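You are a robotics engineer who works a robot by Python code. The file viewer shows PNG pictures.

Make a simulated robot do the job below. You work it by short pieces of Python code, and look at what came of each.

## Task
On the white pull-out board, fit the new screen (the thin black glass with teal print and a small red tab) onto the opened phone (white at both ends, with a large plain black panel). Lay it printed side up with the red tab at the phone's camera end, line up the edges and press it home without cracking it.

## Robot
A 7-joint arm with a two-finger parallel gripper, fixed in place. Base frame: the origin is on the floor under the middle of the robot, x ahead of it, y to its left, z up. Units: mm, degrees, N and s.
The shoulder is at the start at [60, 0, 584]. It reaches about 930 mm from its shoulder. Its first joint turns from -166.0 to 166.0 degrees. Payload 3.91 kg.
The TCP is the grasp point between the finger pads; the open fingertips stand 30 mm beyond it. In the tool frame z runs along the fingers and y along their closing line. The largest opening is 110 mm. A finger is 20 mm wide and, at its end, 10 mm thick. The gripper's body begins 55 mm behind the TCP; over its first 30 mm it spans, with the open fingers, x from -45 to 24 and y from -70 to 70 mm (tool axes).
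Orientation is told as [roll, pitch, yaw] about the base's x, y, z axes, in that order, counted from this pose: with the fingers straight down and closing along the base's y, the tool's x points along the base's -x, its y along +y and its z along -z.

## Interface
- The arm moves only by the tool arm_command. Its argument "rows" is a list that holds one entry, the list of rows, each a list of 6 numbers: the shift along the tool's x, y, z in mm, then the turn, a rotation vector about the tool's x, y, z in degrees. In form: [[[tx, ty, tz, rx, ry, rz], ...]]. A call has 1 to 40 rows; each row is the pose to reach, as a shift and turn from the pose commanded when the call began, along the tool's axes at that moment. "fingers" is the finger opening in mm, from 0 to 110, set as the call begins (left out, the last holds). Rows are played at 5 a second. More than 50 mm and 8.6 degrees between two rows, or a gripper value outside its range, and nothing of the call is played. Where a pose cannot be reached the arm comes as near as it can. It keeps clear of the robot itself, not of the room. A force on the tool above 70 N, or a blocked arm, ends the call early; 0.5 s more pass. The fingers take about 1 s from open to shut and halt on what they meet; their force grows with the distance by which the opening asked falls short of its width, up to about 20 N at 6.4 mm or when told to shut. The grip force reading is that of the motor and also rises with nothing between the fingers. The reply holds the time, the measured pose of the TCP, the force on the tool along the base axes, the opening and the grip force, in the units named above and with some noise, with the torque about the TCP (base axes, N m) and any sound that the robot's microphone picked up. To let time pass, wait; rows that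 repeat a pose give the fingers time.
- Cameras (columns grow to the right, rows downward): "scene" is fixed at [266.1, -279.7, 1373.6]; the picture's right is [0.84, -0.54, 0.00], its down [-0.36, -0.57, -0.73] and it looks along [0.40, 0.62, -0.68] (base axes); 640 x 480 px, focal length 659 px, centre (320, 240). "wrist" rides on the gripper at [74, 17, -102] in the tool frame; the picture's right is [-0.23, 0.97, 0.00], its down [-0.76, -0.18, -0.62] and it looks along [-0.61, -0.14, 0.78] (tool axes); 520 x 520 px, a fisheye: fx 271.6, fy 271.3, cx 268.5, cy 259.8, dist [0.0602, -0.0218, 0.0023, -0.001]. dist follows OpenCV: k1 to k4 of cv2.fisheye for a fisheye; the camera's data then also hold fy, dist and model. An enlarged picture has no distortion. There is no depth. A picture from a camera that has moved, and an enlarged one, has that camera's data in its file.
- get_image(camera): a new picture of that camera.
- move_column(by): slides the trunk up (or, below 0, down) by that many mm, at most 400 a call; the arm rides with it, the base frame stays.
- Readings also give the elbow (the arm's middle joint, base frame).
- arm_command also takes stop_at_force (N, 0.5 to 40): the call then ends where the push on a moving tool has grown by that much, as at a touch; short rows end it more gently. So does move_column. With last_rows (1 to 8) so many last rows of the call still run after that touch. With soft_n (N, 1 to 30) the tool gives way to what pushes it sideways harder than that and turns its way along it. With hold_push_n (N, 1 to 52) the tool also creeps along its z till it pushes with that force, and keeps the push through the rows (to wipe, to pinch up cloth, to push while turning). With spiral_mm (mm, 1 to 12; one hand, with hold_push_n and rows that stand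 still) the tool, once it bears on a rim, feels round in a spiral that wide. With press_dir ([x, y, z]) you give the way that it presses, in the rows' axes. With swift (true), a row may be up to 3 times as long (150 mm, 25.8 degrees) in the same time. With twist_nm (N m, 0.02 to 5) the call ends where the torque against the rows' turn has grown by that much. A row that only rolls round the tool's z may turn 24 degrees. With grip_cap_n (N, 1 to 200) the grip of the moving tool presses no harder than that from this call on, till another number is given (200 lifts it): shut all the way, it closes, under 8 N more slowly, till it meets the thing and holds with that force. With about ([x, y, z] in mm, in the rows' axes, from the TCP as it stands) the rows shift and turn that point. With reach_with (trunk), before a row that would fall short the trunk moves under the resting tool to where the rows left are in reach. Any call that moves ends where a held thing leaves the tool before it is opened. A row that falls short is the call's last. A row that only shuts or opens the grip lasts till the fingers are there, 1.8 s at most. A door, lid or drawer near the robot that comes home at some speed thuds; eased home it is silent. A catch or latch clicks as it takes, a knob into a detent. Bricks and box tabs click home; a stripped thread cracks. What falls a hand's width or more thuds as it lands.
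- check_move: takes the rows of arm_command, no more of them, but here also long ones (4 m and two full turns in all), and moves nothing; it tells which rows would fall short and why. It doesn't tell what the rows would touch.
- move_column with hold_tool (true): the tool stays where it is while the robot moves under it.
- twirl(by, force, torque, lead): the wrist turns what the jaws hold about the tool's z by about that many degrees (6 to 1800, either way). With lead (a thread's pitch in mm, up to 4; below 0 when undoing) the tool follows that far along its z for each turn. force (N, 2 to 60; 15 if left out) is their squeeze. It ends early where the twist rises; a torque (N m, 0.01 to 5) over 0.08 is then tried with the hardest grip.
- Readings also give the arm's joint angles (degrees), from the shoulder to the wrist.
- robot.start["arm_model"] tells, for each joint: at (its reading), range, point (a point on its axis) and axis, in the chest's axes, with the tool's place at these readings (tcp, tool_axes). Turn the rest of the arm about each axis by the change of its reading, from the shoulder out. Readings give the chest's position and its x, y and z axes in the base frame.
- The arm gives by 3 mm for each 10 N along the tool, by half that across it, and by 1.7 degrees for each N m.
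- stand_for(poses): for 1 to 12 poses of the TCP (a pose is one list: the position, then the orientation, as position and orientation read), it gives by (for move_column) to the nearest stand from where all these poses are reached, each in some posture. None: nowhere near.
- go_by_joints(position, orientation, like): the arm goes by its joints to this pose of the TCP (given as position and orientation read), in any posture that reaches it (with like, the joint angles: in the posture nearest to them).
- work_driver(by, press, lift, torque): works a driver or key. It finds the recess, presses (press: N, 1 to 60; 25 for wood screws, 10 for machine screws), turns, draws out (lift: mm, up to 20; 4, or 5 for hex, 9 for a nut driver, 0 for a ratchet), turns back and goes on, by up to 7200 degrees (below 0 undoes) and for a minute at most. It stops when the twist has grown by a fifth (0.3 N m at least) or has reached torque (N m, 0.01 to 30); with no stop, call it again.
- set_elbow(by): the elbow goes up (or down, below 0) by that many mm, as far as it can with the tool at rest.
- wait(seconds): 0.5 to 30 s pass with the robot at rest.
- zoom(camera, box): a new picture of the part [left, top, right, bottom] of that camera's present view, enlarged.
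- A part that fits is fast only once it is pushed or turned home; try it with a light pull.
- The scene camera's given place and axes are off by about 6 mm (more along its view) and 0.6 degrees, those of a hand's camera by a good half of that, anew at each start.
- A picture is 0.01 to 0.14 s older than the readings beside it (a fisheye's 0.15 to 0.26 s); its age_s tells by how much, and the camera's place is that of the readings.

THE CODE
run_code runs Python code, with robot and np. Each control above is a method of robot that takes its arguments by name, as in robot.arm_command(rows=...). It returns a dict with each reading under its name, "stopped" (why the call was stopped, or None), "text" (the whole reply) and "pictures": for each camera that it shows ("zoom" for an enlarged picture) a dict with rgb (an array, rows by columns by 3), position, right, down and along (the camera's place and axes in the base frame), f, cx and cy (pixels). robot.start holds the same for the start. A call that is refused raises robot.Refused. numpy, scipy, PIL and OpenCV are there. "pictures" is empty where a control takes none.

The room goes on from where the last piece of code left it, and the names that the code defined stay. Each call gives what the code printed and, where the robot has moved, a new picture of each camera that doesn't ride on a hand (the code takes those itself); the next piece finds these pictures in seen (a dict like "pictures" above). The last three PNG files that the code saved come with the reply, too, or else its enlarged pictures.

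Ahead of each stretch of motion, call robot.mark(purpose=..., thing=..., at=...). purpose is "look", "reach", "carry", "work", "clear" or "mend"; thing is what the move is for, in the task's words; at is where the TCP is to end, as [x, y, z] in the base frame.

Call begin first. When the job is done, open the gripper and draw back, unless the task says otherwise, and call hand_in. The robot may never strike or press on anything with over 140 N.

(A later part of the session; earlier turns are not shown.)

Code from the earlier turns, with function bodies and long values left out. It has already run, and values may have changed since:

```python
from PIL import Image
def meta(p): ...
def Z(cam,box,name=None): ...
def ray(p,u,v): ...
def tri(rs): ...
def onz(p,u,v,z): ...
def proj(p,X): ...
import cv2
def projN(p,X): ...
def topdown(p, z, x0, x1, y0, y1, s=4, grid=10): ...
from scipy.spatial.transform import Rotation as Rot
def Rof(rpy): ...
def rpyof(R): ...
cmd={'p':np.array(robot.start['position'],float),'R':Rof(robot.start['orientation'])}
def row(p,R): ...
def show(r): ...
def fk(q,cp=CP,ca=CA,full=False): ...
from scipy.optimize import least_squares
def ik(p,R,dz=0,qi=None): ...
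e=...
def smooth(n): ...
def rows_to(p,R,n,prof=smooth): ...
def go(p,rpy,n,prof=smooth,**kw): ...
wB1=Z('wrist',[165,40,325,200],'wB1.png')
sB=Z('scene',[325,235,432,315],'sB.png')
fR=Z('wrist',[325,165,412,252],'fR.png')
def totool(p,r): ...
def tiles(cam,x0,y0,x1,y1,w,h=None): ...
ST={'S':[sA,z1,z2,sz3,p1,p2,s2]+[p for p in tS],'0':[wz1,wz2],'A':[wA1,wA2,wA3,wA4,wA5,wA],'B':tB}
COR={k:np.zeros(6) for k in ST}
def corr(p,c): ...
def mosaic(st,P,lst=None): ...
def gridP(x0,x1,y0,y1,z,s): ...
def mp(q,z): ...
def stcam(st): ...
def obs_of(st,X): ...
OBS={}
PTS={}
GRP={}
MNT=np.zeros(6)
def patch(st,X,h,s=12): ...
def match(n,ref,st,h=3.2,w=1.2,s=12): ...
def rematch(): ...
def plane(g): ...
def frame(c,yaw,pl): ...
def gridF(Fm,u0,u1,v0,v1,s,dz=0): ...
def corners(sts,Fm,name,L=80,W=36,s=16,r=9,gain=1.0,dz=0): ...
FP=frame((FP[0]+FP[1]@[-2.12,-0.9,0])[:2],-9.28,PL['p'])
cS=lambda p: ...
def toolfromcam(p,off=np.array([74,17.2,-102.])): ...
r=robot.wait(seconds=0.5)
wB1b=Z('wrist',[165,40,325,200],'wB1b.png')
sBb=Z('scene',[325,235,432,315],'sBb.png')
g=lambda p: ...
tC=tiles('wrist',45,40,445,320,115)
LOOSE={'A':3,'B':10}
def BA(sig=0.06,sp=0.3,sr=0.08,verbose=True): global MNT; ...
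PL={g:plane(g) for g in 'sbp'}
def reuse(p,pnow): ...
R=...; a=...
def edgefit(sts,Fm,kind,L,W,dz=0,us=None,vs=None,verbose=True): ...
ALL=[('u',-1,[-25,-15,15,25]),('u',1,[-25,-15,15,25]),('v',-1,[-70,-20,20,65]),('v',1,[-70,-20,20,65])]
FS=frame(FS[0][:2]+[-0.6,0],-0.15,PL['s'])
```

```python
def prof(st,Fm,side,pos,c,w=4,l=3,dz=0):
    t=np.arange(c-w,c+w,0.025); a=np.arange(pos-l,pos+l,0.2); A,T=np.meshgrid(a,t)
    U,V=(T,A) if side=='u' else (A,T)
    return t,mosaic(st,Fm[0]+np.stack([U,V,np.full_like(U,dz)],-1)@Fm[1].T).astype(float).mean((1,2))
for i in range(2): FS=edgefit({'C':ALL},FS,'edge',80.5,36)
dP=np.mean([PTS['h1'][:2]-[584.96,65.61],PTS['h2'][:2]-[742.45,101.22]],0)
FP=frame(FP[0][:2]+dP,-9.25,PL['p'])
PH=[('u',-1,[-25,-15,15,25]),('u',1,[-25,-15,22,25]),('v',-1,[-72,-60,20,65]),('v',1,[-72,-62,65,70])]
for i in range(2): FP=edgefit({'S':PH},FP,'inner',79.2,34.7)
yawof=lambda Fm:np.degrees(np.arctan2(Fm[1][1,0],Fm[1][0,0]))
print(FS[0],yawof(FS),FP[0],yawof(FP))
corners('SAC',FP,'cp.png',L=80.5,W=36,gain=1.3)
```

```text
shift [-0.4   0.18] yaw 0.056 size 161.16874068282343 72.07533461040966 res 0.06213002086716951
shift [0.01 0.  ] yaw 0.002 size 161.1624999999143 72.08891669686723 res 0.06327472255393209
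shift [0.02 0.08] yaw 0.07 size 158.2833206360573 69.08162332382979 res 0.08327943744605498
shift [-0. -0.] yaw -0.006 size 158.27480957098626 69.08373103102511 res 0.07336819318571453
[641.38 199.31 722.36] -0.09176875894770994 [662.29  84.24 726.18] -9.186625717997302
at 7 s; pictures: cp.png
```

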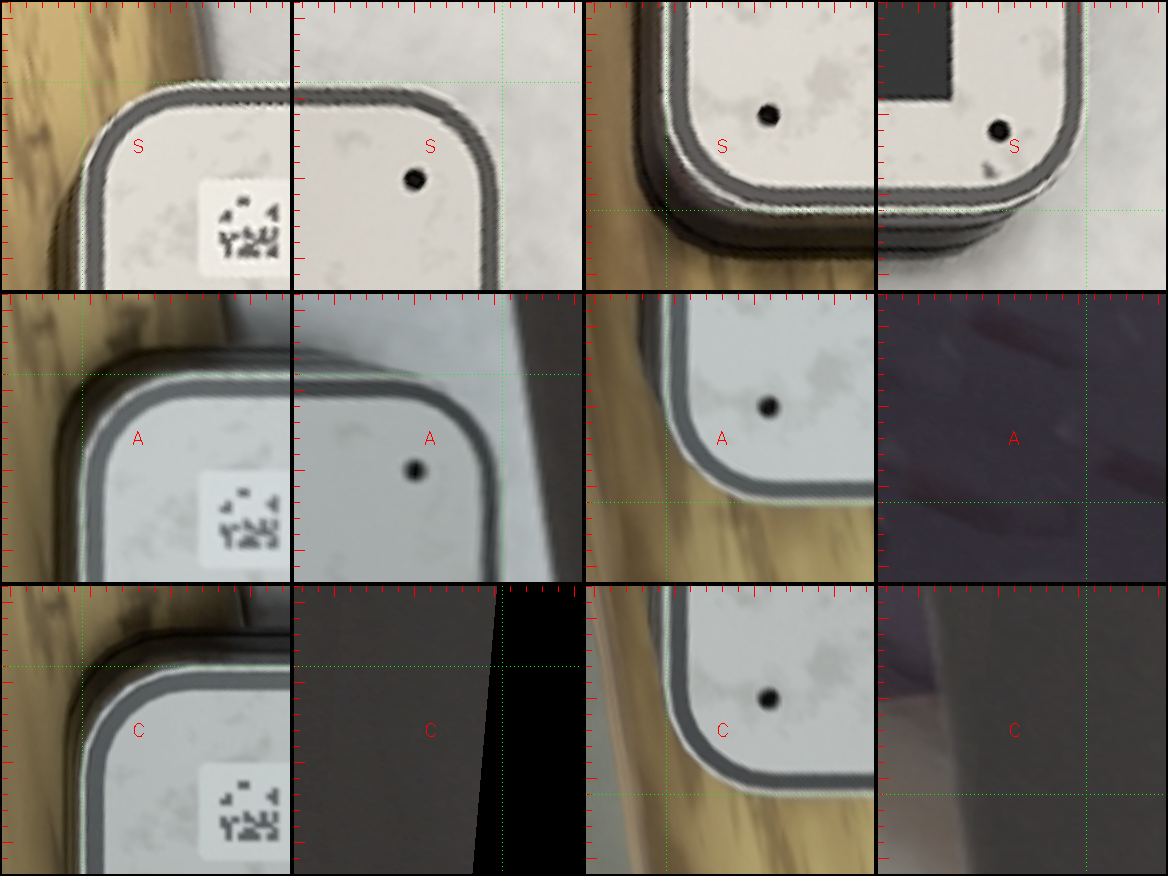

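```python
robot.mark(purpose='reach',thing='the new screen',at=[641,199,750])
dzs=np.cumsum([2,4,4.5,4,2.5,1.5,1,0.8,0.6]+[0.45]*14)
rows=[]
Rg=Rof([-0.25,0.5,-0.25]); rv=Rot.from_matrix(cmd['R'].T@Rg).as_rotvec()
for dz in dzs:
    s=min(1,dz/14.5); rows.append(row(cmd['p']+[-0.6*s,1.6*s,-dz],cmd['R']@Rot.from_rotvec(s*rv).as_matrix()))
print(dzs[-1],robot.check_move(rows=[rows])['text'])
r=robot.arm_command(rows=[rows],fingers=86,stop_at_force=2.5); print(r['text']); rD=r
wD=robot.get_image(camera='wrist')['pictures']['wrist']; a,R=toolfromcam(wD);print(a,rpyof(R))
Image.fromarray(wD['rgb']).save('wD.png')
sD=Z('scene',[325,245,432,325],'sD.png')
```

```text
27.199999999999992 every row is in reach
time_s: 11.4
position: [640.7, 200.5, 750.3]
orientation: [-0.1, 0.4, -0.4]
contact_force: [0.1, 2.0, 0.1]
moment: [0.15, -0.02, 0.03]
finger_gap: 85.8
grip_force: 0.2
joint angles: [-22.0, 40.0, -7.3, 46.2, 4.8, 94.1, 17.1]
elbow: [312.2, 99.2, 896.5]
joints allow a turn about the tool's z of: [170.0, -200.0]
trunk travel left (down, up): [-189.0, 1.0]
chest position: [2.2, 0.9, 632.8]
chest axes: [[1.0, 0.0001, -0.0029], [-0.0001, 1.0, -0.0024], [0.0029, 0.0024, 1.0]]
stopped in row 19: the force on the tool changed by as much as was asked; the commanded pose now lies on the row's line, as far along as the tool got
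[640.72 198.07 750.21] [-0.18  0.42 -0.4 ]
at 11 s; pictures: scene, wD.png, sD.png
```

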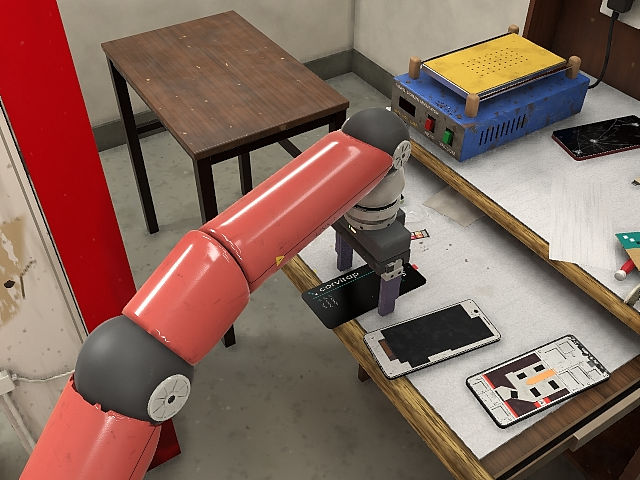

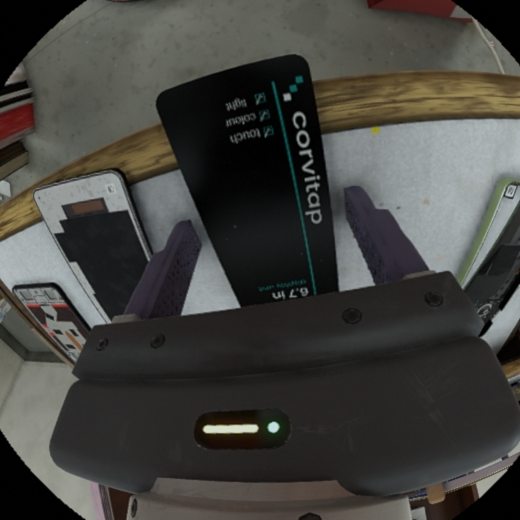

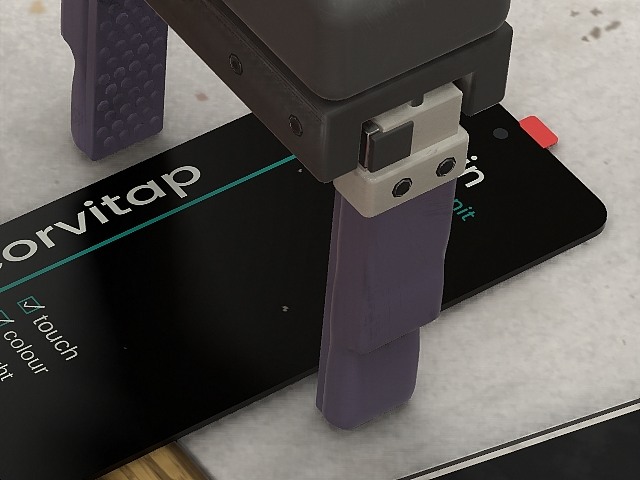

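```python
def locate(st,names,ref='S',w=2.5,its=3,verbose=True,prior=None,thr=0.7):
    base=corr(ST[st][0],np.zeros(6)); Mb=np.array([base['right'],base['down'],base['along']])
    for it in range(its):
        O=[];X=[];N=[]
        for n in names:
            o,q=match(n,ref,st,w=w if it==0 else 1.0)
            if q>thr: O.append(o);X.append(PTS[n]);N.append(n)
        O=np.array(O)@Mb;X=np.array(X)
        f0=lambda c:np.cross(X-base['position']-c[:3],Rot.from_rotvec(np.radians(c[3:])).apply(O)).ravel()/0.05
        f=f0 if prior is None else (lambda c:np.r_[f0(c),(c-prior[0])/prior[1]])
        s=least_squares(f,COR[st],loss='soft_l1'); COR[st]=s.x
    e=np.linalg.norm(f0(s.x).reshape(-1,3),axis=1)*0.05
    if verbose: print(st,len(N),'of',len(names),'rms',round(np.sqrt((e**2).mean()),3),[(n,round(v,2)) for n,v in zip(N,e) if v>0.15],'cor',s.x,'sd',np.sqrt(np.diag(np.linalg.inv(s.jac.T@s.jac))))
    return toolfromcam(stcam(st))
ST['D']=tiles('wrist',150,45,350,310,120)+tiles('wrist',25,160,165,330,110)+[Z('wrist',[330,110,450,230])]; COR['D']=COR['C'].copy()
SN=['logo','c','p','v','ck1','ck3','ur','sp','sp2','unit','six']
a,R=locate('D',SN+['qr','h1','k1','k2','k3','k4','k8','k9','yel']); print(a,rpyof(R))
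print('tool in screen frame',FS[1].T@(a-FS[0]),rpyof(FS[1].T@R))
im=mosaic('D',gridF(FS,-90,90,-60,60,5,dz=-3.2),lst=[Z('wrist',[150,130,400,330])]); Image.fromarray(im).save('mD.png')
```

```text
D 20 of 20 rms 0.017 [] cor [-0.14  1.65  0.6   0.09 -0.33  0.2 ] sd [0.09 0.08 0.09 0.03 0.04 0.01]
[641.24 200.13 751.21] [-0.09  0.09 -0.2 ]
tool in screen frame [-0.62  0.77 28.85] [ 0.02 -0.86 -0.11]
at 11 s; pictures: mD.png
```

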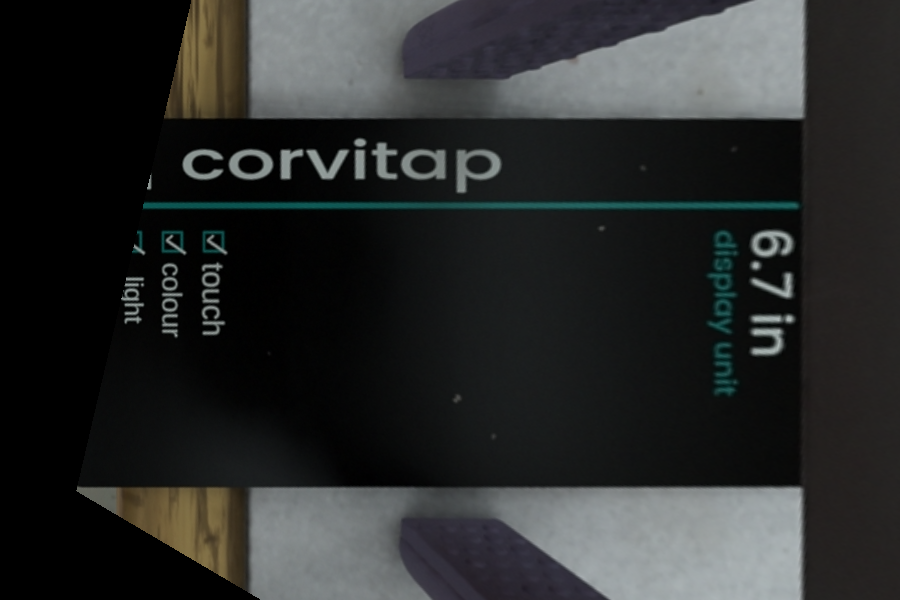

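```python
cmd['p']=np.array([641.4,200.6,750.2]); cmd['R']=Rg
robot.mark(purpose='reach',thing='the new screen',at=[641,200,750.6])
r=go(cmd['p']+[0,-0.2,0.4],[-0.25,0.5,-0.25],7,prof=lambda n:np.ones(n),fingers=0,grip_cap_n=7); rE=r
wE=robot.get_image(camera='wrist')['pictures']['wrist']; a,R=toolfromcam(wE);print(a,rpyof(R))
Image.fromarray(wE['rgb']).save('wE.png')
sE=Z('scene',[325,245,432,325],'sE.png')
wE1=Z('wrist',[185,140,365,320],'wE1.png')
```

```text
time_s: 14.1
position: [641.2, 199.6, 751.9]
orientation: [-0.3, 0.6, -0.5]
contact_force: [0.1, 0.1, 0.0]
mean force: [0.17, -0.06, 0.36]
moment: [-0.01, -0.04, -0.03]
finger_gap: 71.2
grip_force: 6.1
joint angles: [-22.0, 40.5, -7.3, 45.2, 4.7, 94.9, 17.1]
elbow: [312.7, 96.6, 896.3]
joints allow a turn about the tool's z of: [170.0, -200.0]
trunk travel left (down, up): [-189.0, 1.0]
chest position: [2.2, 0.9, 632.8]
chest axes: [[1.0, 0.0, -0.003], [0.0, 1.0, -0.0023], [0.003, 0.0023, 1.0]]
[641.34 200.19 751.84] [-0.29  0.58 -0.39]
at 14 s; pictures: scene, wE.png, sE.png, wE1.png
```

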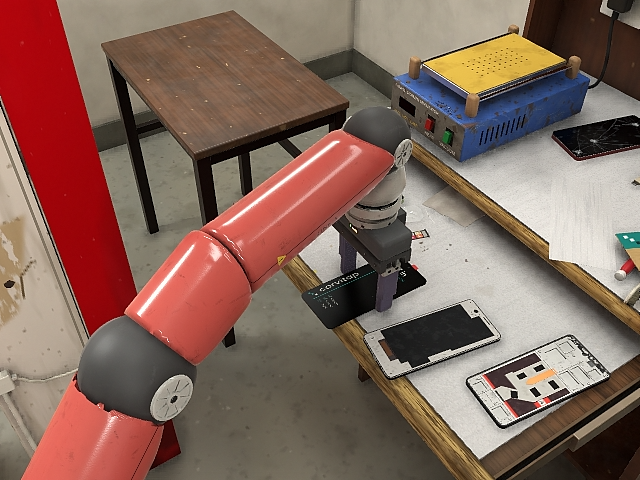

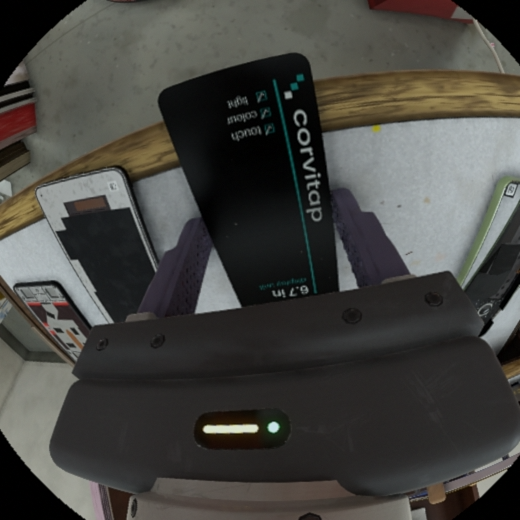

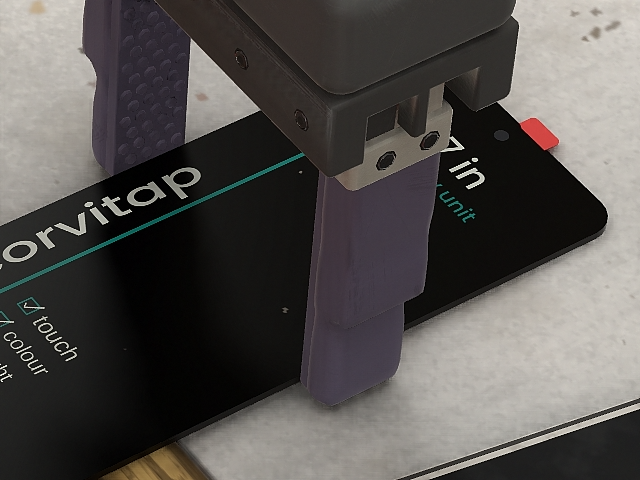

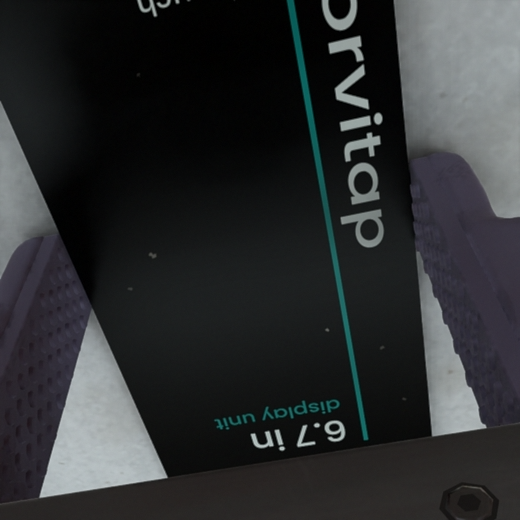

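```python
ST['E']=tiles('wrist',150,45,350,310,120)+tiles('wrist',25,160,165,330,110)+[Z('wrist',[330,110,450,230])]; COR['E']=COR['C'].copy()
PN=['qr','h1','k1','k2','k3','k4','k8','k9']
a,R=locate('E',SN); print('tool in screen frame',FS[1].T@(a-FS[0]),rpyof(FS[1].T@R))
Fm=edgefit({'E':[('u',-1,[-25,-15,15,25]),('v',-1,[-70,-20,20,65]),('v',1,[-70,-20,20,65])]},FS,'edge',80.58,36.04)
a,R=locate('E',PN+['k5','yel','g']); print(a,rpyof(R))
im=np.hstack([Z('scene',[365,295,405,325])['rgb'],Z('scene',[332,255,372,285])['rgb']])
Image.fromarray(np.clip(255*(im/255.)**0.6,0,255).astype(np.uint8)).save('grip.png')
```

```text
E 11 of 11 rms 0.016 [] cor [ 0.26 -1.14  0.26  0.08 -0.24  0.38] sd [0.16 0.3  0.17 0.13 0.08 0.02]
tool in screen frame [ 0.26  0.32 30.02] [-0.1  -0.6   0.09]
shift [ 3.52 -0.01] yaw -0.003 size 168.256579736027 72.06704748999917 res 0.020165746492358316
E 11 of 11 rms 0.012 [] cor [ 0.08 -1.17  0.33  0.04 -0.24  0.19] sd [0.14 0.11 0.07 0.03 0.05 0.02]
[641.9  199.33 752.47] [-0.25  0.35 -0.19]
at 14 s; pictures: grip.png
```

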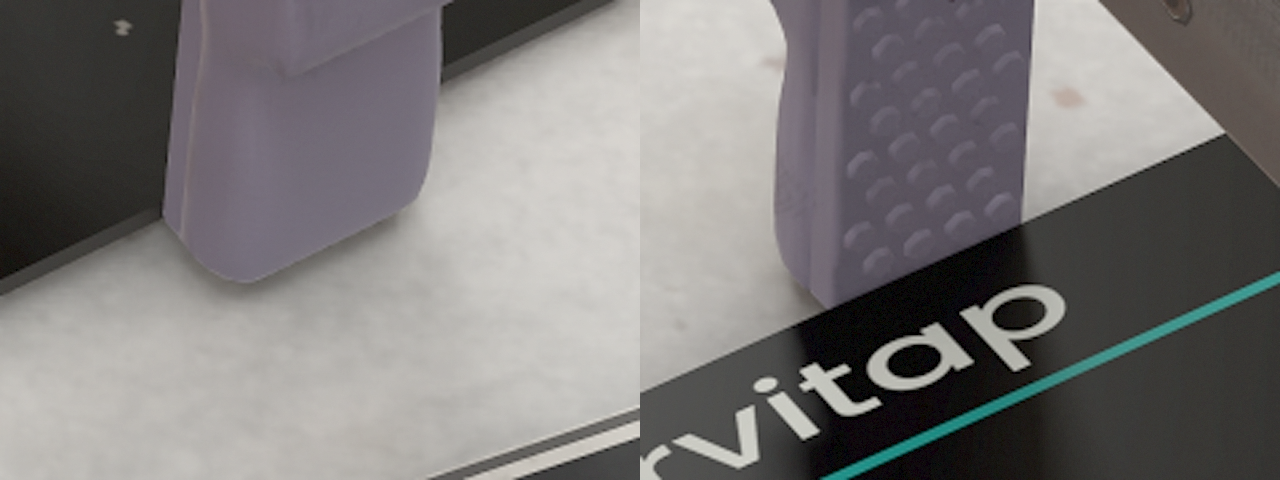

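```python
TS=(np.array([0.26,0.32,30.02]),Rof([-0.1,-0.6,0.09]))
def target(h,TS=TS,F=None):
    F=F or FP
    return F[0]+F[1]@(TS[0]+[0,0,1.85])+[0,0,h],F[1]@TS[1]
pt,Rt=target(6); print(pt,rpyof(Rt))
pc=pt-np.array([0.3,-0.7,1.9]); rc=rpyof(Rt)-np.array([0.05,-0.2,0.08]); print(pc,rc)
robot.mark(purpose='carry',thing='the new screen',at=[round(float(v),1) for v in pc-[0,0,5]])
ss=lambda t:(lambda u:u*u*(3-2*u))(np.clip(t,0,1))
n=22; rv=Rot.from_matrix(cmd['R'].T@Rof(rc)).as_rotvec(); rows=[]; p0=cmd['p'].copy()
for i in range(1,n+1):
    t=i/n; s=ss((t-0.18)/0.72); z=p0[2]+22*ss(t/0.36)+(pc[2]-p0[2]-22)*ss((t-0.65)/0.35)
    rows.append(row(np.r_[p0[:2]+s*(pc[:2]-p0[:2]),z],cmd['R']@Rot.from_rotvec(s*rv).as_matrix()))
c=robot.check_move(rows=[rows])['text'];print(c); assert 'every row' in c
r=robot.arm_command(rows=[rows]); print(r['text'])
if r['stopped'] is None: cmd['p']=pc.copy();cmd['R']=Rof(rc)
wG=robot.get_image(camera='wrist')['pictures']['wrist']; a,R=toolfromcam(wG);print(a,rpyof(R))
Image.fromarray(wG['rgb']).save('wG.png')
sG=Z('scene',[355,275,515,395],'sG.png')
```

```text
[663.01  84.54 764.05] [-0.26  0.13 -9.09]
[662.71  85.24 762.15] [-0.31  0.33 -9.17]
every row is in reach
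time_s: 18.7
position: [661.0, 85.6, 762.6]
orientation: [-0.4, 0.6, -9.4]
contact_force: [-0.7, -0.4, -0.2]
moment: [0.0, 0.0, -0.02]
finger_gap: 71.2
grip_force: 5.5
joint angles: [-11.9, 39.4, -9.2, 45.4, 5.8, 95.9, 14.6]
elbow: [321.6, 48.7, 901.4]
joints allow a turn about the tool's z of: [170.0, -200.0]
trunk travel left (down, up): [-189.0, 1.0]
chest position: [2.3, 0.4, 632.8]
chest axes: [[1.0, 0.0, -0.0032], [0.0, 1.0, -0.0016], [0.0032, 0.0016, 1.0]]
[662.51  84.65 763.81] [-0.35  0.47 -9.33]
at 19 s; pictures: scene, wG.png, sG.png
```

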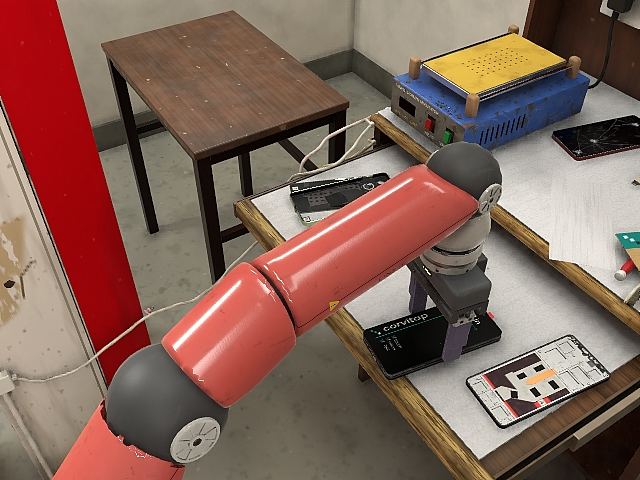

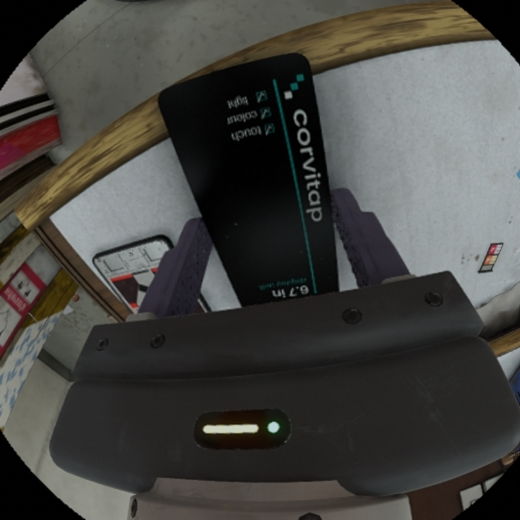

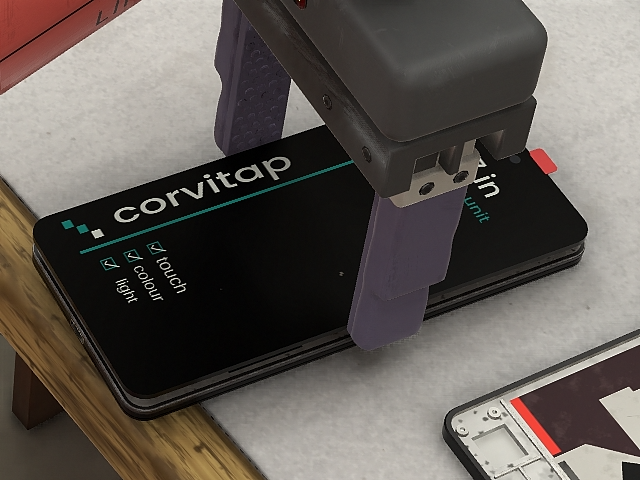

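```python
ST['G']=tiles('wrist',60,15,440,310,125)+[Z('wrist',[430,190,520,280])]; COR['G']=COR['E']*np.array([0,0,1,1,1,1])
ST['S2']=tiles('scene',350,280,620,440,108,81); COR['S2']=COR['S'].copy()
print(len(ST['G']),len(ST['S2']))
a=mosaic('G',gridP(560,790,-70,290,720.5,3)); b=mosaic('C',gridP(560,790,-70,290,720.5,3))
Image.fromarray(np.hstack([a,b])).save('mG.png')
```

```text
13 9
at 19 s; pictures: mG.png
```

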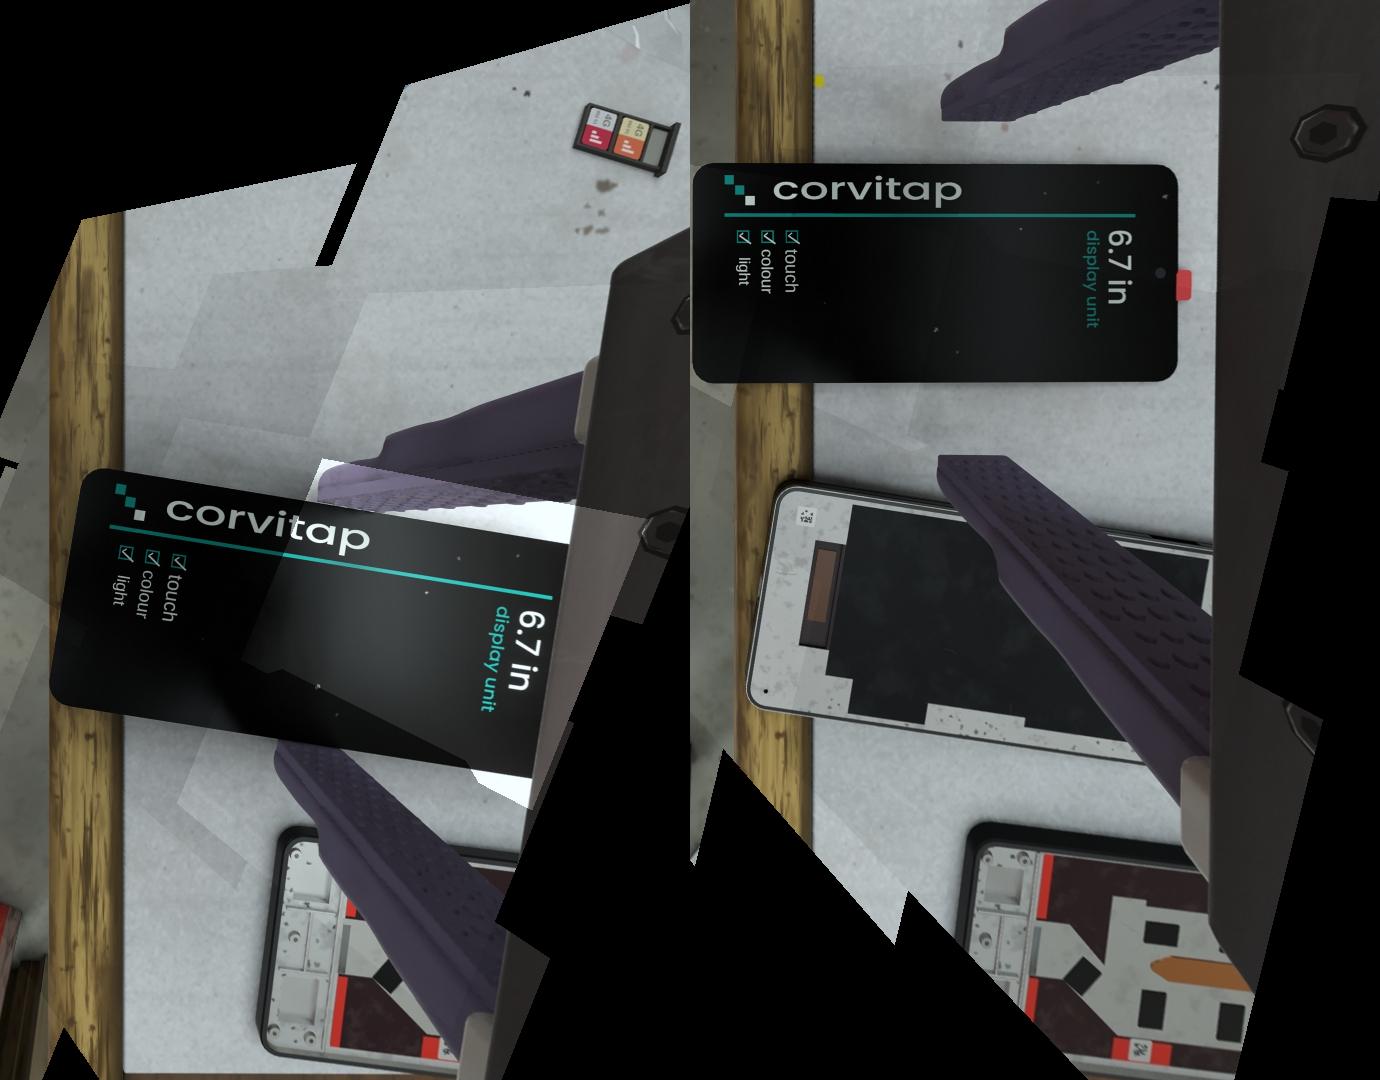

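```python
SL={n:FS[1].T@(PTS[n]-FS[0]) for n in PTS if GRP[n]=='s'}
PLoc={n:FP[1].T@(PTS[n]-FP[0]) for n in PTS if GRP[n]=='p'}
def wray(st,o):
    c=stcam(st); return c['position'],c['right']*o[0]+c['down']*o[1]+c['along']*o[2]
def gpt(u,v,z):
    X=np.array([560+u/3,290-v/3,720.5]); o=stcam('G')['position']; return o+(X-o)*(z-o[2])/(X[2]-o[2])
NEW={f'w{y}':np.array([593,y,721.3]) for y in (158,150,143,44,36,28,20,10,-5,-20,-40)}
NEW.update({'b1':gpt(455,386,719.3),'b2':gpt(605,186,719.3),'b3':gpt(592,230,719.3),'sim':gpt(632,129,720.5),'o1':gpt(296,852,725),'o2':gpt(294,937,725),'o3':gpt(275,1031,725),'o4':gpt(310,1040,725)})
ST['Sx']=ST['S']+ST['S2'];COR['Sx']=COR['S']
STAT=[]
for n,X in NEW.items():
    sst='S' if X[1]>15 else 'Sx'
    PTS[n]=X;GRP[n]='x';OBS[(n,sst)]=obs_of(sst,X)
    for it in range(2):
        rs=[wray(sst,OBS[(n,sst)])];qs=[]
        for st in 'ACDE':
            o,q=match(n,sst,st,h=4,w=3)
            if q>0.72: rs.append(wray(st,o));qs.append((st,round(float(q),2)))
        if len(rs)>1: PTS[n],e=tri(rs)
    if len(rs)>1:
        print(n,PTS[n],np.round(max(e),2),qs)
        if max(e)<0.15: STAT.append((n,sst))
def locate2(st,feats,w=3,its=3,h=4,thr=0.7):
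    base=corr(ST[st][0],np.zeros(6)); Mb=np.array([base['right'],base['down'],base['along']])
    for it in range(its):
        O=[];X=[];N=[]
        for n,ref in feats:
            o,q=match(n,ref,st,h=h,w=w if it==0 else 1.2)
            if q>thr: O.append(o);X.append(PTS[n]);N.append(n)
        O=np.array(O)@Mb;X=np.array(X)
        f0=lambda c:np.cross(X-base['position']-c[:3],Rot.from_rotvec(np.radians(c[3:])).apply(O)).ravel()/0.05
        s=least_squares(f0,COR[st],loss='soft_l1'); COR[st]=s.x
    e=np.linalg.norm(f0(s.x).reshape(-1,3),axis=1)*0.05
    print(st,[(n,round(float(v),2)) for n,v in zip(N,e)],'cor',s.x,'sd',np.sqrt(np.diag(np.linalg.inv(s.jac.T@s.jac))))
    return toolfromcam(stcam(st))
STAT+=[('d1','S'),('d2','S')]
a,R=locate2('G',STAT); print(a,rpyof(R),'target',pt,rpyof(Rt))
Image.fromarray(np.zeros((8,8,3),np.uint8)).save('none.png')
```

```text
w158 [593.12 158.19 721.06] 0.17 [('A', 0.98), ('C', 0.99), ('D', 0.99), ('E', 0.99)]
w150 [593.11 150.17 721.04] 0.04 [('A', 1.0), ('C', 1.0), ('D', 0.99), ('E', 0.99)]
w143 [593.12 143.18 721.01] 0.05 [('A', 0.99), ('C', 1.0), ('D', 0.99), ('E', 0.99)]
w44 [593.05  44.03 721.24] 0.02 [('A', 0.99), ('C', 0.99), ('D', 0.99), ('E', 0.99)]
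w36 [593.04  36.02 721.26] 0.02 [('A', 0.99), ('C', 0.99), ('D', 0.99), ('E', 0.99)]
w28 [593.    27.96 721.38] 0.69 [('D', 0.92), ('E', 0.91)]
w20 [592.97  19.49 722.44] 0.49 [('D', 0.86)]
w10 [592.58   9.85 721.6 ] 0.24 [('A', 0.85)]
w-5 [592.6   -5.16 721.65] 0.2 [('A', 0.85)]
b1 [712.25 161.38 719.74] 0.13 [('A', 0.99), ('C', 0.99)]
o1 [655.21   9.17 725.3 ] 1.35 [('A', 0.82), ('C', 0.78), ('D', 0.78), ('E', 0.78)]
G [('w150', 0.01), ('w143', 0.02), ('w44', 0.04), ('w36', 0.03), ('d1', 0.01), ('d2', 0.01)] cor [-0.49  1.19  0.4  -0.07 -0.43  0.15] sd [1.38 1.2  0.34 0.43 0.54 0.02]
[662.87  85.89 764.77] [-0.35  0.03 -9.19] target [663.01  84.54 764.05] [-0.26  0.13 -9.09]
at 19 s; pictures: none.png
```

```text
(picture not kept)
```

```python
def patchF(st,X,Rm,h,s=12):
    g=np.arange(-int(h*s),int(h*s)+1)/s; A,B=np.meshgrid(g,g); P=X+A[...,None]*Rm[:,0]+B[...,None]*Rm[:,1]
    best=None
    for p in ST[st]:
        q=corr(p,COR[st]); uv=projN(q,P[[0,0,-1,-1],[0,-1,0,-1]]); H,W=p['rgb'].shape[:2]
        m=min(uv.min(),W-1-uv[:,0].max(),H-1-uv[:,1].max()); sc=(p['f']+10000) if m>0 else m
        if best is None or sc>best[0]: best=(sc,q)
    if best[0]<0: return None
    uv=projN(best[1],P).astype(np.float32)
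    return cv2.GaussianBlur(cv2.remap(best[1]['rgb'],uv[...,0],uv[...,1],cv2.INTER_LINEAR).astype(np.float32),(0,0),1.5)
def matchF(ref,X0,Rm0,st,X,Rm,h=3.5,w=1.5,s=12):
    T=patchF(ref,X0,Rm0,h,s);I=patchF(st,X,Rm,h+w,s)
    if T is None or I is None: return None,0
    M=cv2.matchTemplate(I,T,cv2.TM_CCOEFF_NORMED); j,i=np.unravel_index(M.argmax(),M.shape)
    if min(i,j)==0 or max(i,j)==M.shape[0]-1: return None,0
    di=(M[j,i-1]-M[j,i+1])/(2*(M[j,i-1]-2*M[j,i]+M[j,i+1]));dj=(M[j-1,i]-M[j+1,i])/(2*(M[j-1,i]-2*M[j,i]+M[j+1,i]));c0=(M.shape[0]-1)/2
    return obs_of(st,X+Rm@np.array([i+di-c0,j+dj-c0,0])/s),M.max()
I3=np.eye(3)
KNOWN=[(n,'C') for n in ('w158','w150','w143','w44','w36','b1')]+[('d1','S'),('d2','S')]
FREE=[np.array([593,y,721.2]) for y in (25,12,0,-15,-30)]+[PTS[n].copy() for n in ('b2','b3','sim')]
def heldpose(wst,sst,x0,names=('logo','c','p','v','ck1','ck3','ur','sp','sp2','unit','six','in','hole'),FPn=None):
    FPn=FPn or FP
    x=np.array(x0,float); base=corr(ST[wst][0],np.zeros(6)); Mb=np.array([base['right'],base['down'],base['along']])
    Fof=lambda x:(FPn[0]+FPn[1]@(x[:3]+[0,0,1.85]),FPn[1]@Rot.from_rotvec(np.radians(x[3:])).as_matrix())
    for it in range(3):
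        w=3 if it==0 else 1.2; Fh=Fof(x); K=[];Fr=[];SW=[];SS=[]
        for n,ref in KNOWN:
            o,q=matchF(ref,PTS[n],I3,wst,PTS[n],I3,4,w)
            if q>0.85: K.append((PTS[n],o@Mb))
        for X in FREE:
            ref=sst if X[1]<100 else 'S'
            o,q=matchF(ref,X,I3,wst,X,I3,4,3)
            if q>0.85: Fr.append((wray('S',obs_of('S',X)),o@Mb))
        for n in names:
            for st,Ls in ((wst,SW),(sst,SS)):
                o,q=matchF('S',FS[0]+FS[1]@SL[n],FS[1],st,Fh[0]+Fh[1]@SL[n],Fh[1],3 if n not in('hole','in') else 2.3,w)
                if q>0.8: Ls.append((n,o@Mb if st==wst else wray(sst,o)))
        def f(y):
            c=y[:6];Fh=Fof(y[6:]);Rc=Rot.from_rotvec(np.radians(c[3:])).as_matrix();o=base['position']+c[:3];res=[]
            for X,d in K: res+=list(np.cross(X-o,Rc@d))
            for (o2,d2),d in Fr: nn=np.cross(d2,Rc@d); res.append((o2-o)@nn/np.linalg.norm(nn))
            for n,d in SW: res+=list(np.cross(Fh[0]+Fh[1]@SL[n]-o,Rc@d))
            for n,(o2,d2) in SS: res+=list(np.cross(Fh[0]+Fh[1]@SL[n]-o2,d2))
            return np.array(res)/0.05
        s=least_squares(f,np.r_[COR[wst],x],loss='soft_l1'); COR[wst]=s.x[:6];x=s.x[6:]
    sd=np.sqrt(np.diag(np.linalg.inv(s.jac.T@s.jac)))
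    print(len(K),len(Fr),[n for n,_ in SW],[n for n,_ in SS],'max res',round(np.abs(s.fun).max()*0.05,3))
    print('screen vs phone u,v,h,roll,pitch,yaw',x,'sd',sd[6:]); a,R=toolfromcam(stcam(wst)); Fh=Fof(x)
    print('tool',a,rpyof(R),'in screen',Fh[1].T@(a-Fh[0]),rpyof(Fh[1].T@R))
    return x
xG=heldpose('G','S2',[0,0,6,0,0,0])
Image.fromarray(np.zeros((8,8,3),np.uint8)).save('none.png')
```

```text
7 8 ['logo', 'c', 'p', 'v', 'ck1', 'ck3', 'ur', 'sp', 'sp2', 'unit', 'six', 'in'] ['logo', 'c', 'p', 'v', 'ck1', 'ck3', 'ur', 'sp', 'unit', 'in'] max res 0.372
screen vs phone u,v,h,roll,pitch,yaw [-0.02  0.83  4.79  0.18  0.09 -0.06] sd [0.05 0.06 0.09 0.12 0.06 0.03]
tool [663.41  85.07 763.67] [ 0.26  0.84 -9.12] in screen [ 0.47  0.15 30.85] [0.25 0.02 0.13]
at 19 s; pictures: none.png
```

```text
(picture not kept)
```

```python
ST['Gs']=[reuse(p,ST['E'][0]) for p in ST['G']]; COR['Gs']=COR['E'].copy()
a,R=locate('Gs',SN); print('tool in screen frame',FS[1].T@(a-FS[0]),rpyof(FS[1].T@R))
for n,ref in KNOWN:
    o,q=matchF(ref,PTS[n],I3,'G',PTS[n],I3,4,1.5)
    if o is not None:
        oo,d=wray('G',o); print(n,round(q,2),oo+d*(PTS[n][2]-oo[2])/d[2]-PTS[n])
for X in FREE:
    o,q=matchF('S2' if X[1]<100 else 'S',X,I3,'G',X,I3,4,3)
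    if o is not None: print(round(q,2),tri([wray('S',obs_of('S',X)),wray('G',o)]))
FH=(FP[0]+FP[1]@[0,0,1.85+4.8],FP[1])
corners(['S2','G'],FH,'ch.png',L=80.58,W=36.04,gain=2.0)
```

```text
Gs 11 of 11 rms 0.023 [] cor [ 0.26 -1.09  0.19  0.06 -0.25  0.37] sd [0.17 0.33 0.18 0.14 0.08 0.02]
tool in screen frame [ 0.28  0.33 29.98] [-0.12 -0.61  0.08]
w158 0.93 [-0.08 -0.08  0.  ]
w150 0.98 [-0.08 -0.2   0.  ]
w143 1.0 [-0.08 -0.23  0.  ]
w44 0.97 [0.05 0.02 0.  ]
w36 0.99 [0.06 0.08 0.  ]
b1 -0.02 [ 1.26 -0.98  0.  ]
d1 0.99 [0.02 0.1  0.  ]
d2 0.99 [-0.01  0.05  0.  ]
0.99 (array([593.06,  25.07, 721.05]), [np.float64(0.010839143471228722), np.float64(0.010839143471116244)])
0.99 (array([593.09,  12.13, 720.94]), [np.float64(0.03793127744455461), np.float64(0.03793127744438264)])
1.0 (array([593.11,   0.16, 720.86]), [np.float64(0.05912154610412807), np.float64(0.059121546103973396)])
0.99 (array([593.17, -14.75, 720.65]), [np.float64(0.11013873881936367), np.float64(0.11013873881961453)])
0.99 (array([593.21, -29.74, 720.57]), [np.float64(0.10242036089605792), np.float64(0.10242036089594957)])
1.0 (array([764.01, 229.84, 718.  ]), [np.float64(0.0880840935276373), np.float64(0.08808409352779674)])
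1.0 (array([759.48, 214.85, 718.12]), [np.float64(0.15191813208936703), np.float64(0.15191813208932403)])
0.95 (array([771.3 , 247.55, 719.66]), [np.float64(0.10375215349236873), np.float64(0.10375215349223775)])
at 19 s; pictures: ch.png
```

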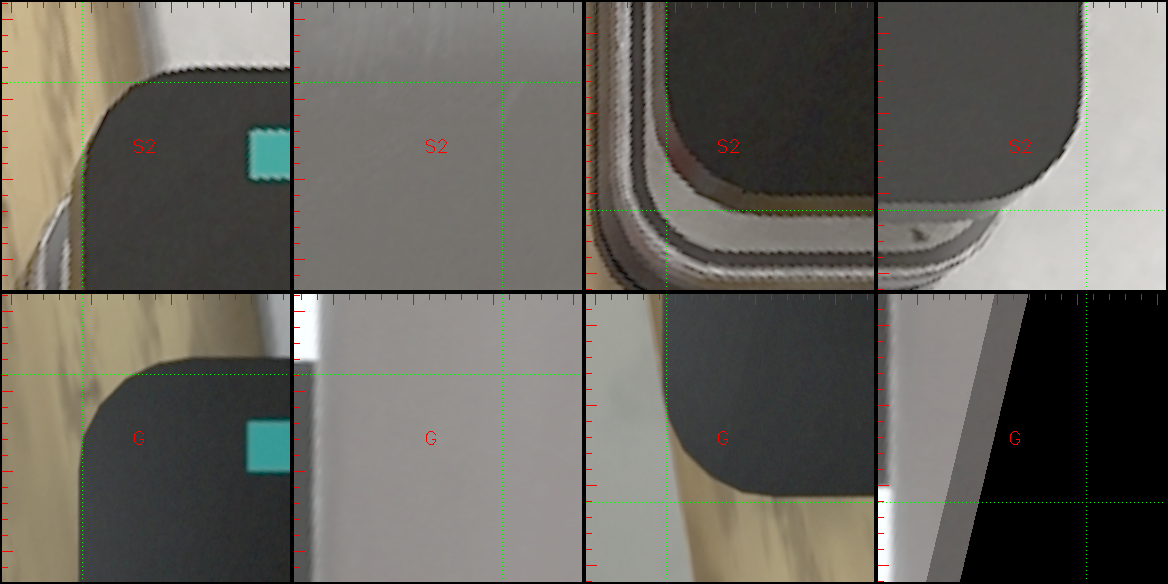

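```python
robot.mark(purpose='carry',thing='the new screen',at=[662.7,85,757.5])
r=go(cmd['p']+[0.1,-0.2,-3.3],rc,5,prof=lambda n:np.array([0.35,0.8,1,1,1]))
def snap(w,s):
    ST[w]=tiles('wrist',60,15,440,310,125)+[Z('wrist',[430,190,520,280])]; COR[w]=COR['E']*np.array([0,0,1,1,1,1])
    ST[s]=tiles('scene',350,290,530,440,108,81); COR[s]=COR['S'].copy()
snap('H','S3'); a,R=toolfromcam(ST['H'][0]);print(a,rpyof(R))
KNOWN=[(n,'C') for n in ('w150','w143','w44','w36')]+[('d1','S'),('d2','S'),('b1','A')]
xH=heldpose('H','S3',[0,0.3,2.3,0,0,0])
FH=(FP[0]+FP[1]@[0,0,1.85+xH[2]],FP[1])
corners(['S3','H'],FH,'ch.png',L=80.58,W=36.04,gain=2.0)
```

```text
time_s: 19.8
position: [660.9, 85.7, 759.8]
orientation: [-0.4, 0.5, -9.4]
contact_force: [-0.1, 0.9, -0.6]
mean force: [0.28, 0.0, -0.37]
moment: [0.03, 0.01, 0.02]
finger_gap: 71.2
grip_force: 5.7
joint angles: [-11.9, 39.1, -9.2, 46.6, 5.8, 95.1, 14.5]
elbow: [319.7, 50.3, 898.9]
joints allow a turn about the tool's z of: [170.0, -200.0]
trunk travel left (down, up): [-189.0, 1.0]
chest position: [2.3, 0.5, 632.8]
chest axes: [[1.0, 0.0, -0.0032], [0.0, 1.0, -0.0017], [0.0032, 0.0017, 1.0]]
[661.36  83.47 760.54] [-0.25  0.5  -9.39]
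6 8 ['logo', 'c', 'p', 'v', 'ck1', 'ck3', 'ur', 'sp', 'sp2', 'unit', 'six', 'in'] ['logo', 'c', 'p', 'v', 'ck1', 'ck3', 'ur', 'sp', 'unit', 'in'] max res 0.098
screen vs phone u,v,h,roll,pitch,yaw [-0.84 -0.3   2.38  0.1   0.14 -0.06] sd [0.03 0.03 0.05 0.08 0.04 0.02]
tool [662.33  84.31 760.31] [-0.22  0.25 -9.17] in screen [ 0.36  0.33 29.9 ] [-0.16 -0.63  0.08]
at 20 s; pictures: scene, ch.png
```

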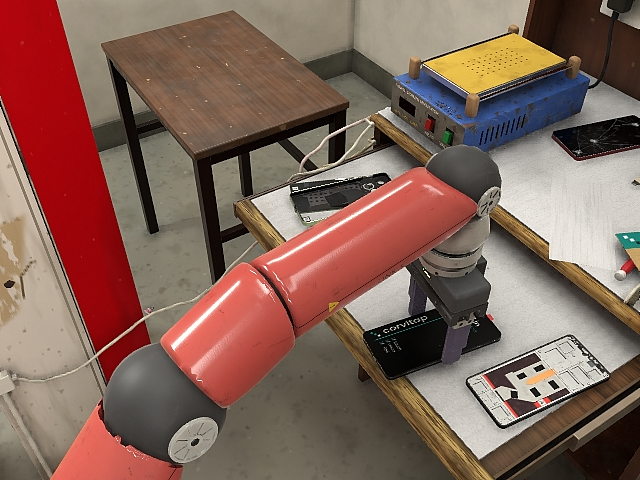

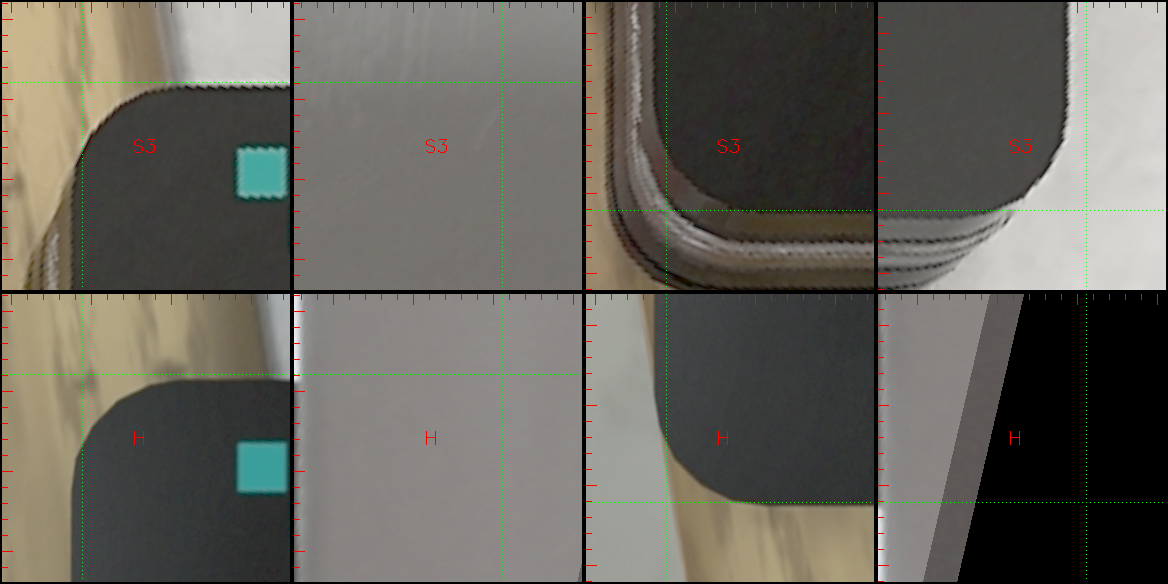

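```python
rc=rc+np.array([-0.05,-0.1,0.05])
r=go(cmd['p']+FP[1]@[0.85,0.3,-1.6],rc,5,prof=lambda n:np.array([0.4,0.85,1,1,1]))
snap('I','S4'); a,R=toolfromcam(ST['I'][0]);print(a,rpyof(R))
xI=heldpose('I','S4',[0,0,0.8,0,0,0])
FH=(FP[0]+FP[1]@[0,0,1.85+xI[2]],FP[1])
corners(['S4','I'],FH,'ch.png',L=80.58,W=36.04,gain=2.0)
```

```text
time_s: 20.9
position: [662.2, 83.8, 757.4]
orientation: [-0.4, 0.6, -9.4]
contact_force: [-0.5, -0.6, -0.4]
mean force: [-0.25, -0.09, -0.44]
moment: [0.0, 0.01, -0.02]
finger_gap: 71.2
grip_force: 5.7
joint angles: [-11.9, 39.2, -9.2, 46.6, 5.8, 95.0, 14.5]
elbow: [320.1, 52.0, 901.1]
joints allow a turn about the tool's z of: [170.0, -200.0]
trunk travel left (down, up): [-189.0, 1.0]
chest position: [2.3, 0.5, 632.8]
chest axes: [[1.0, 0.0, -0.0032], [0.0, 1.0, -0.0017], [0.0032, 0.0017, 1.0]]
[661.31  84.14 759.21] [-0.26  0.52 -9.39]
5 8 ['logo', 'c', 'p', 'v', 'ck1', 'ck3', 'ur', 'sp', 'sp2', 'unit', 'six', 'in'] ['logo', 'c', 'p', 'v', 'ck1', 'ck3', 'ur', 'sp', 'unit', 'in'] max res 0.082
screen vs phone u,v,h,roll,pitch,yaw [-0.22 -0.21  1.05  0.07  0.18 -0.05] sd [0.02 0.03 0.05 0.08 0.04 0.02]
tool [662.9   84.3  759.02] [-0.2   0.29 -9.16] in screen [ 0.3   0.31 29.94] [-0.11 -0.62  0.08]
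at 21 s; pictures: scene, ch.png
```

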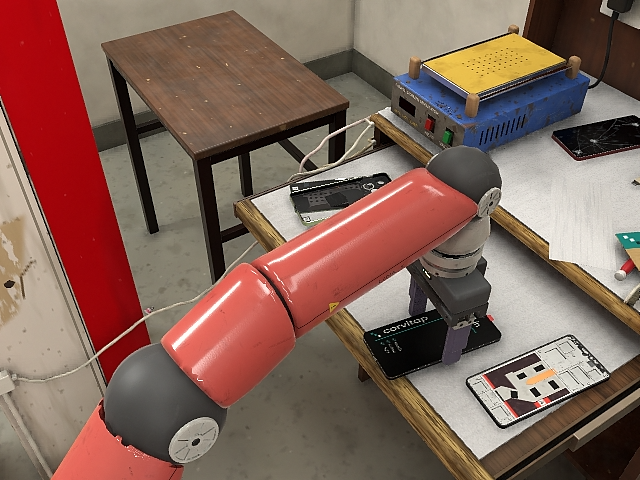

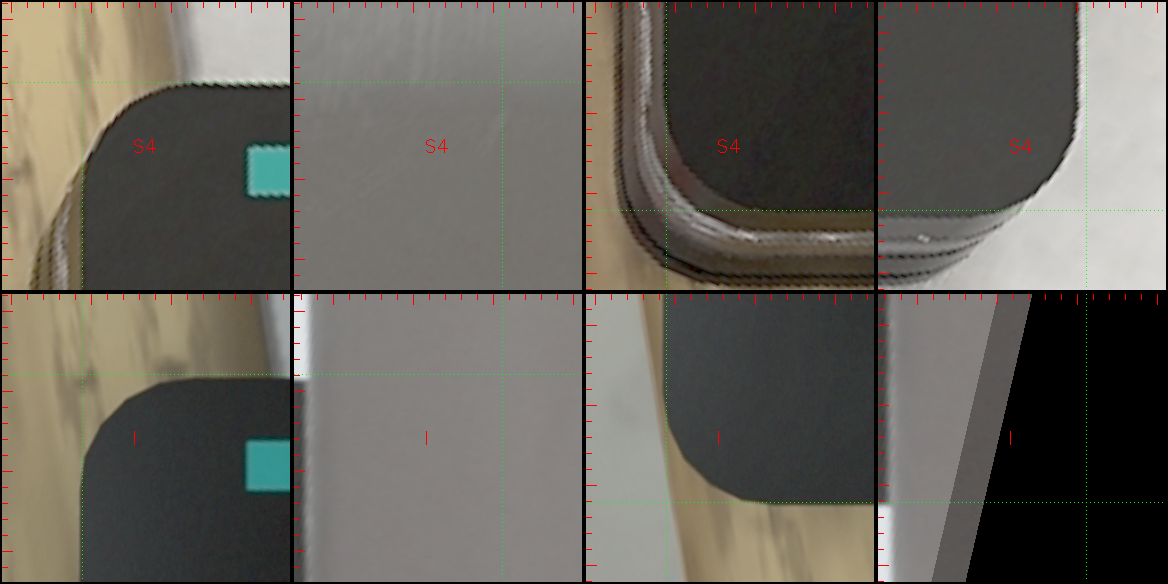

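```python
r=go(cmd['p']+FP[1]@[0.3,0.25,-1.45],rc,5,prof=lambda n:np.array([0.45,0.8,1,1,1]))
snap('J','S5'); a,R=toolfromcam(ST['J'][0]);print(a,rpyof(R))
xJ=heldpose('J','S5',[0,0,0,0,0,0])
FH=(FP[0]+FP[1]@[0,0,1.85+xJ[2]],FP[1])
corners(['S5','J'],FH,'ch.png',L=80.58,W=36.04,gain=2.0)
```

```text
time_s: 22.0
position: [662.0, 84.9, 756.8]
orientation: [-0.4, 0.6, -9.4]
contact_force: [-0.3, 0.3, -1.0]
mean force: [-0.02, -0.09, -0.51]
moment: [-0.02, -0.02, -0.02]
finger_gap: 71.2
grip_force: 5.9
joint angles: [-11.8, 39.2, -9.2, 46.7, 5.8, 94.8, 14.4]
elbow: [320.1, 52.0, 901.1]
joints allow a turn about the tool's z of: [170.0, -200.0]
trunk travel left (down, up): [-189.0, 1.0]
chest position: [2.3, 0.5, 632.8]
chest axes: [[1.0, 0.0, -0.0032], [0.0, 1.0, -0.0017], [0.0032, 0.0017, 1.0]]
heard: snap
[663.27  84.38 756.22] [-0.19  0.5  -9.38]
5 8 ['logo', 'c', 'p', 'v', 'ck1', 'ck3', 'ur', 'sp', 'sp2', 'unit', 'six', 'in'] ['logo', 'c', 'p', 'v', 'ck1', 'ck3', 'ur', 'sp', 'unit', 'in'] max res 0.081
screen vs phone u,v,h,roll,pitch,yaw [ 0.16 -0.99  0.37 -0.02  0.01 -0.06] sd [0.02 0.03 0.05 0.08 0.04 0.02]
tool [663.15  83.47 758.31] [-0.2   0.29 -9.16] in screen [ 0.4   0.26 29.92] [-0.01 -0.45  0.08]
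at 22 s; pictures: scene, ch.png
```

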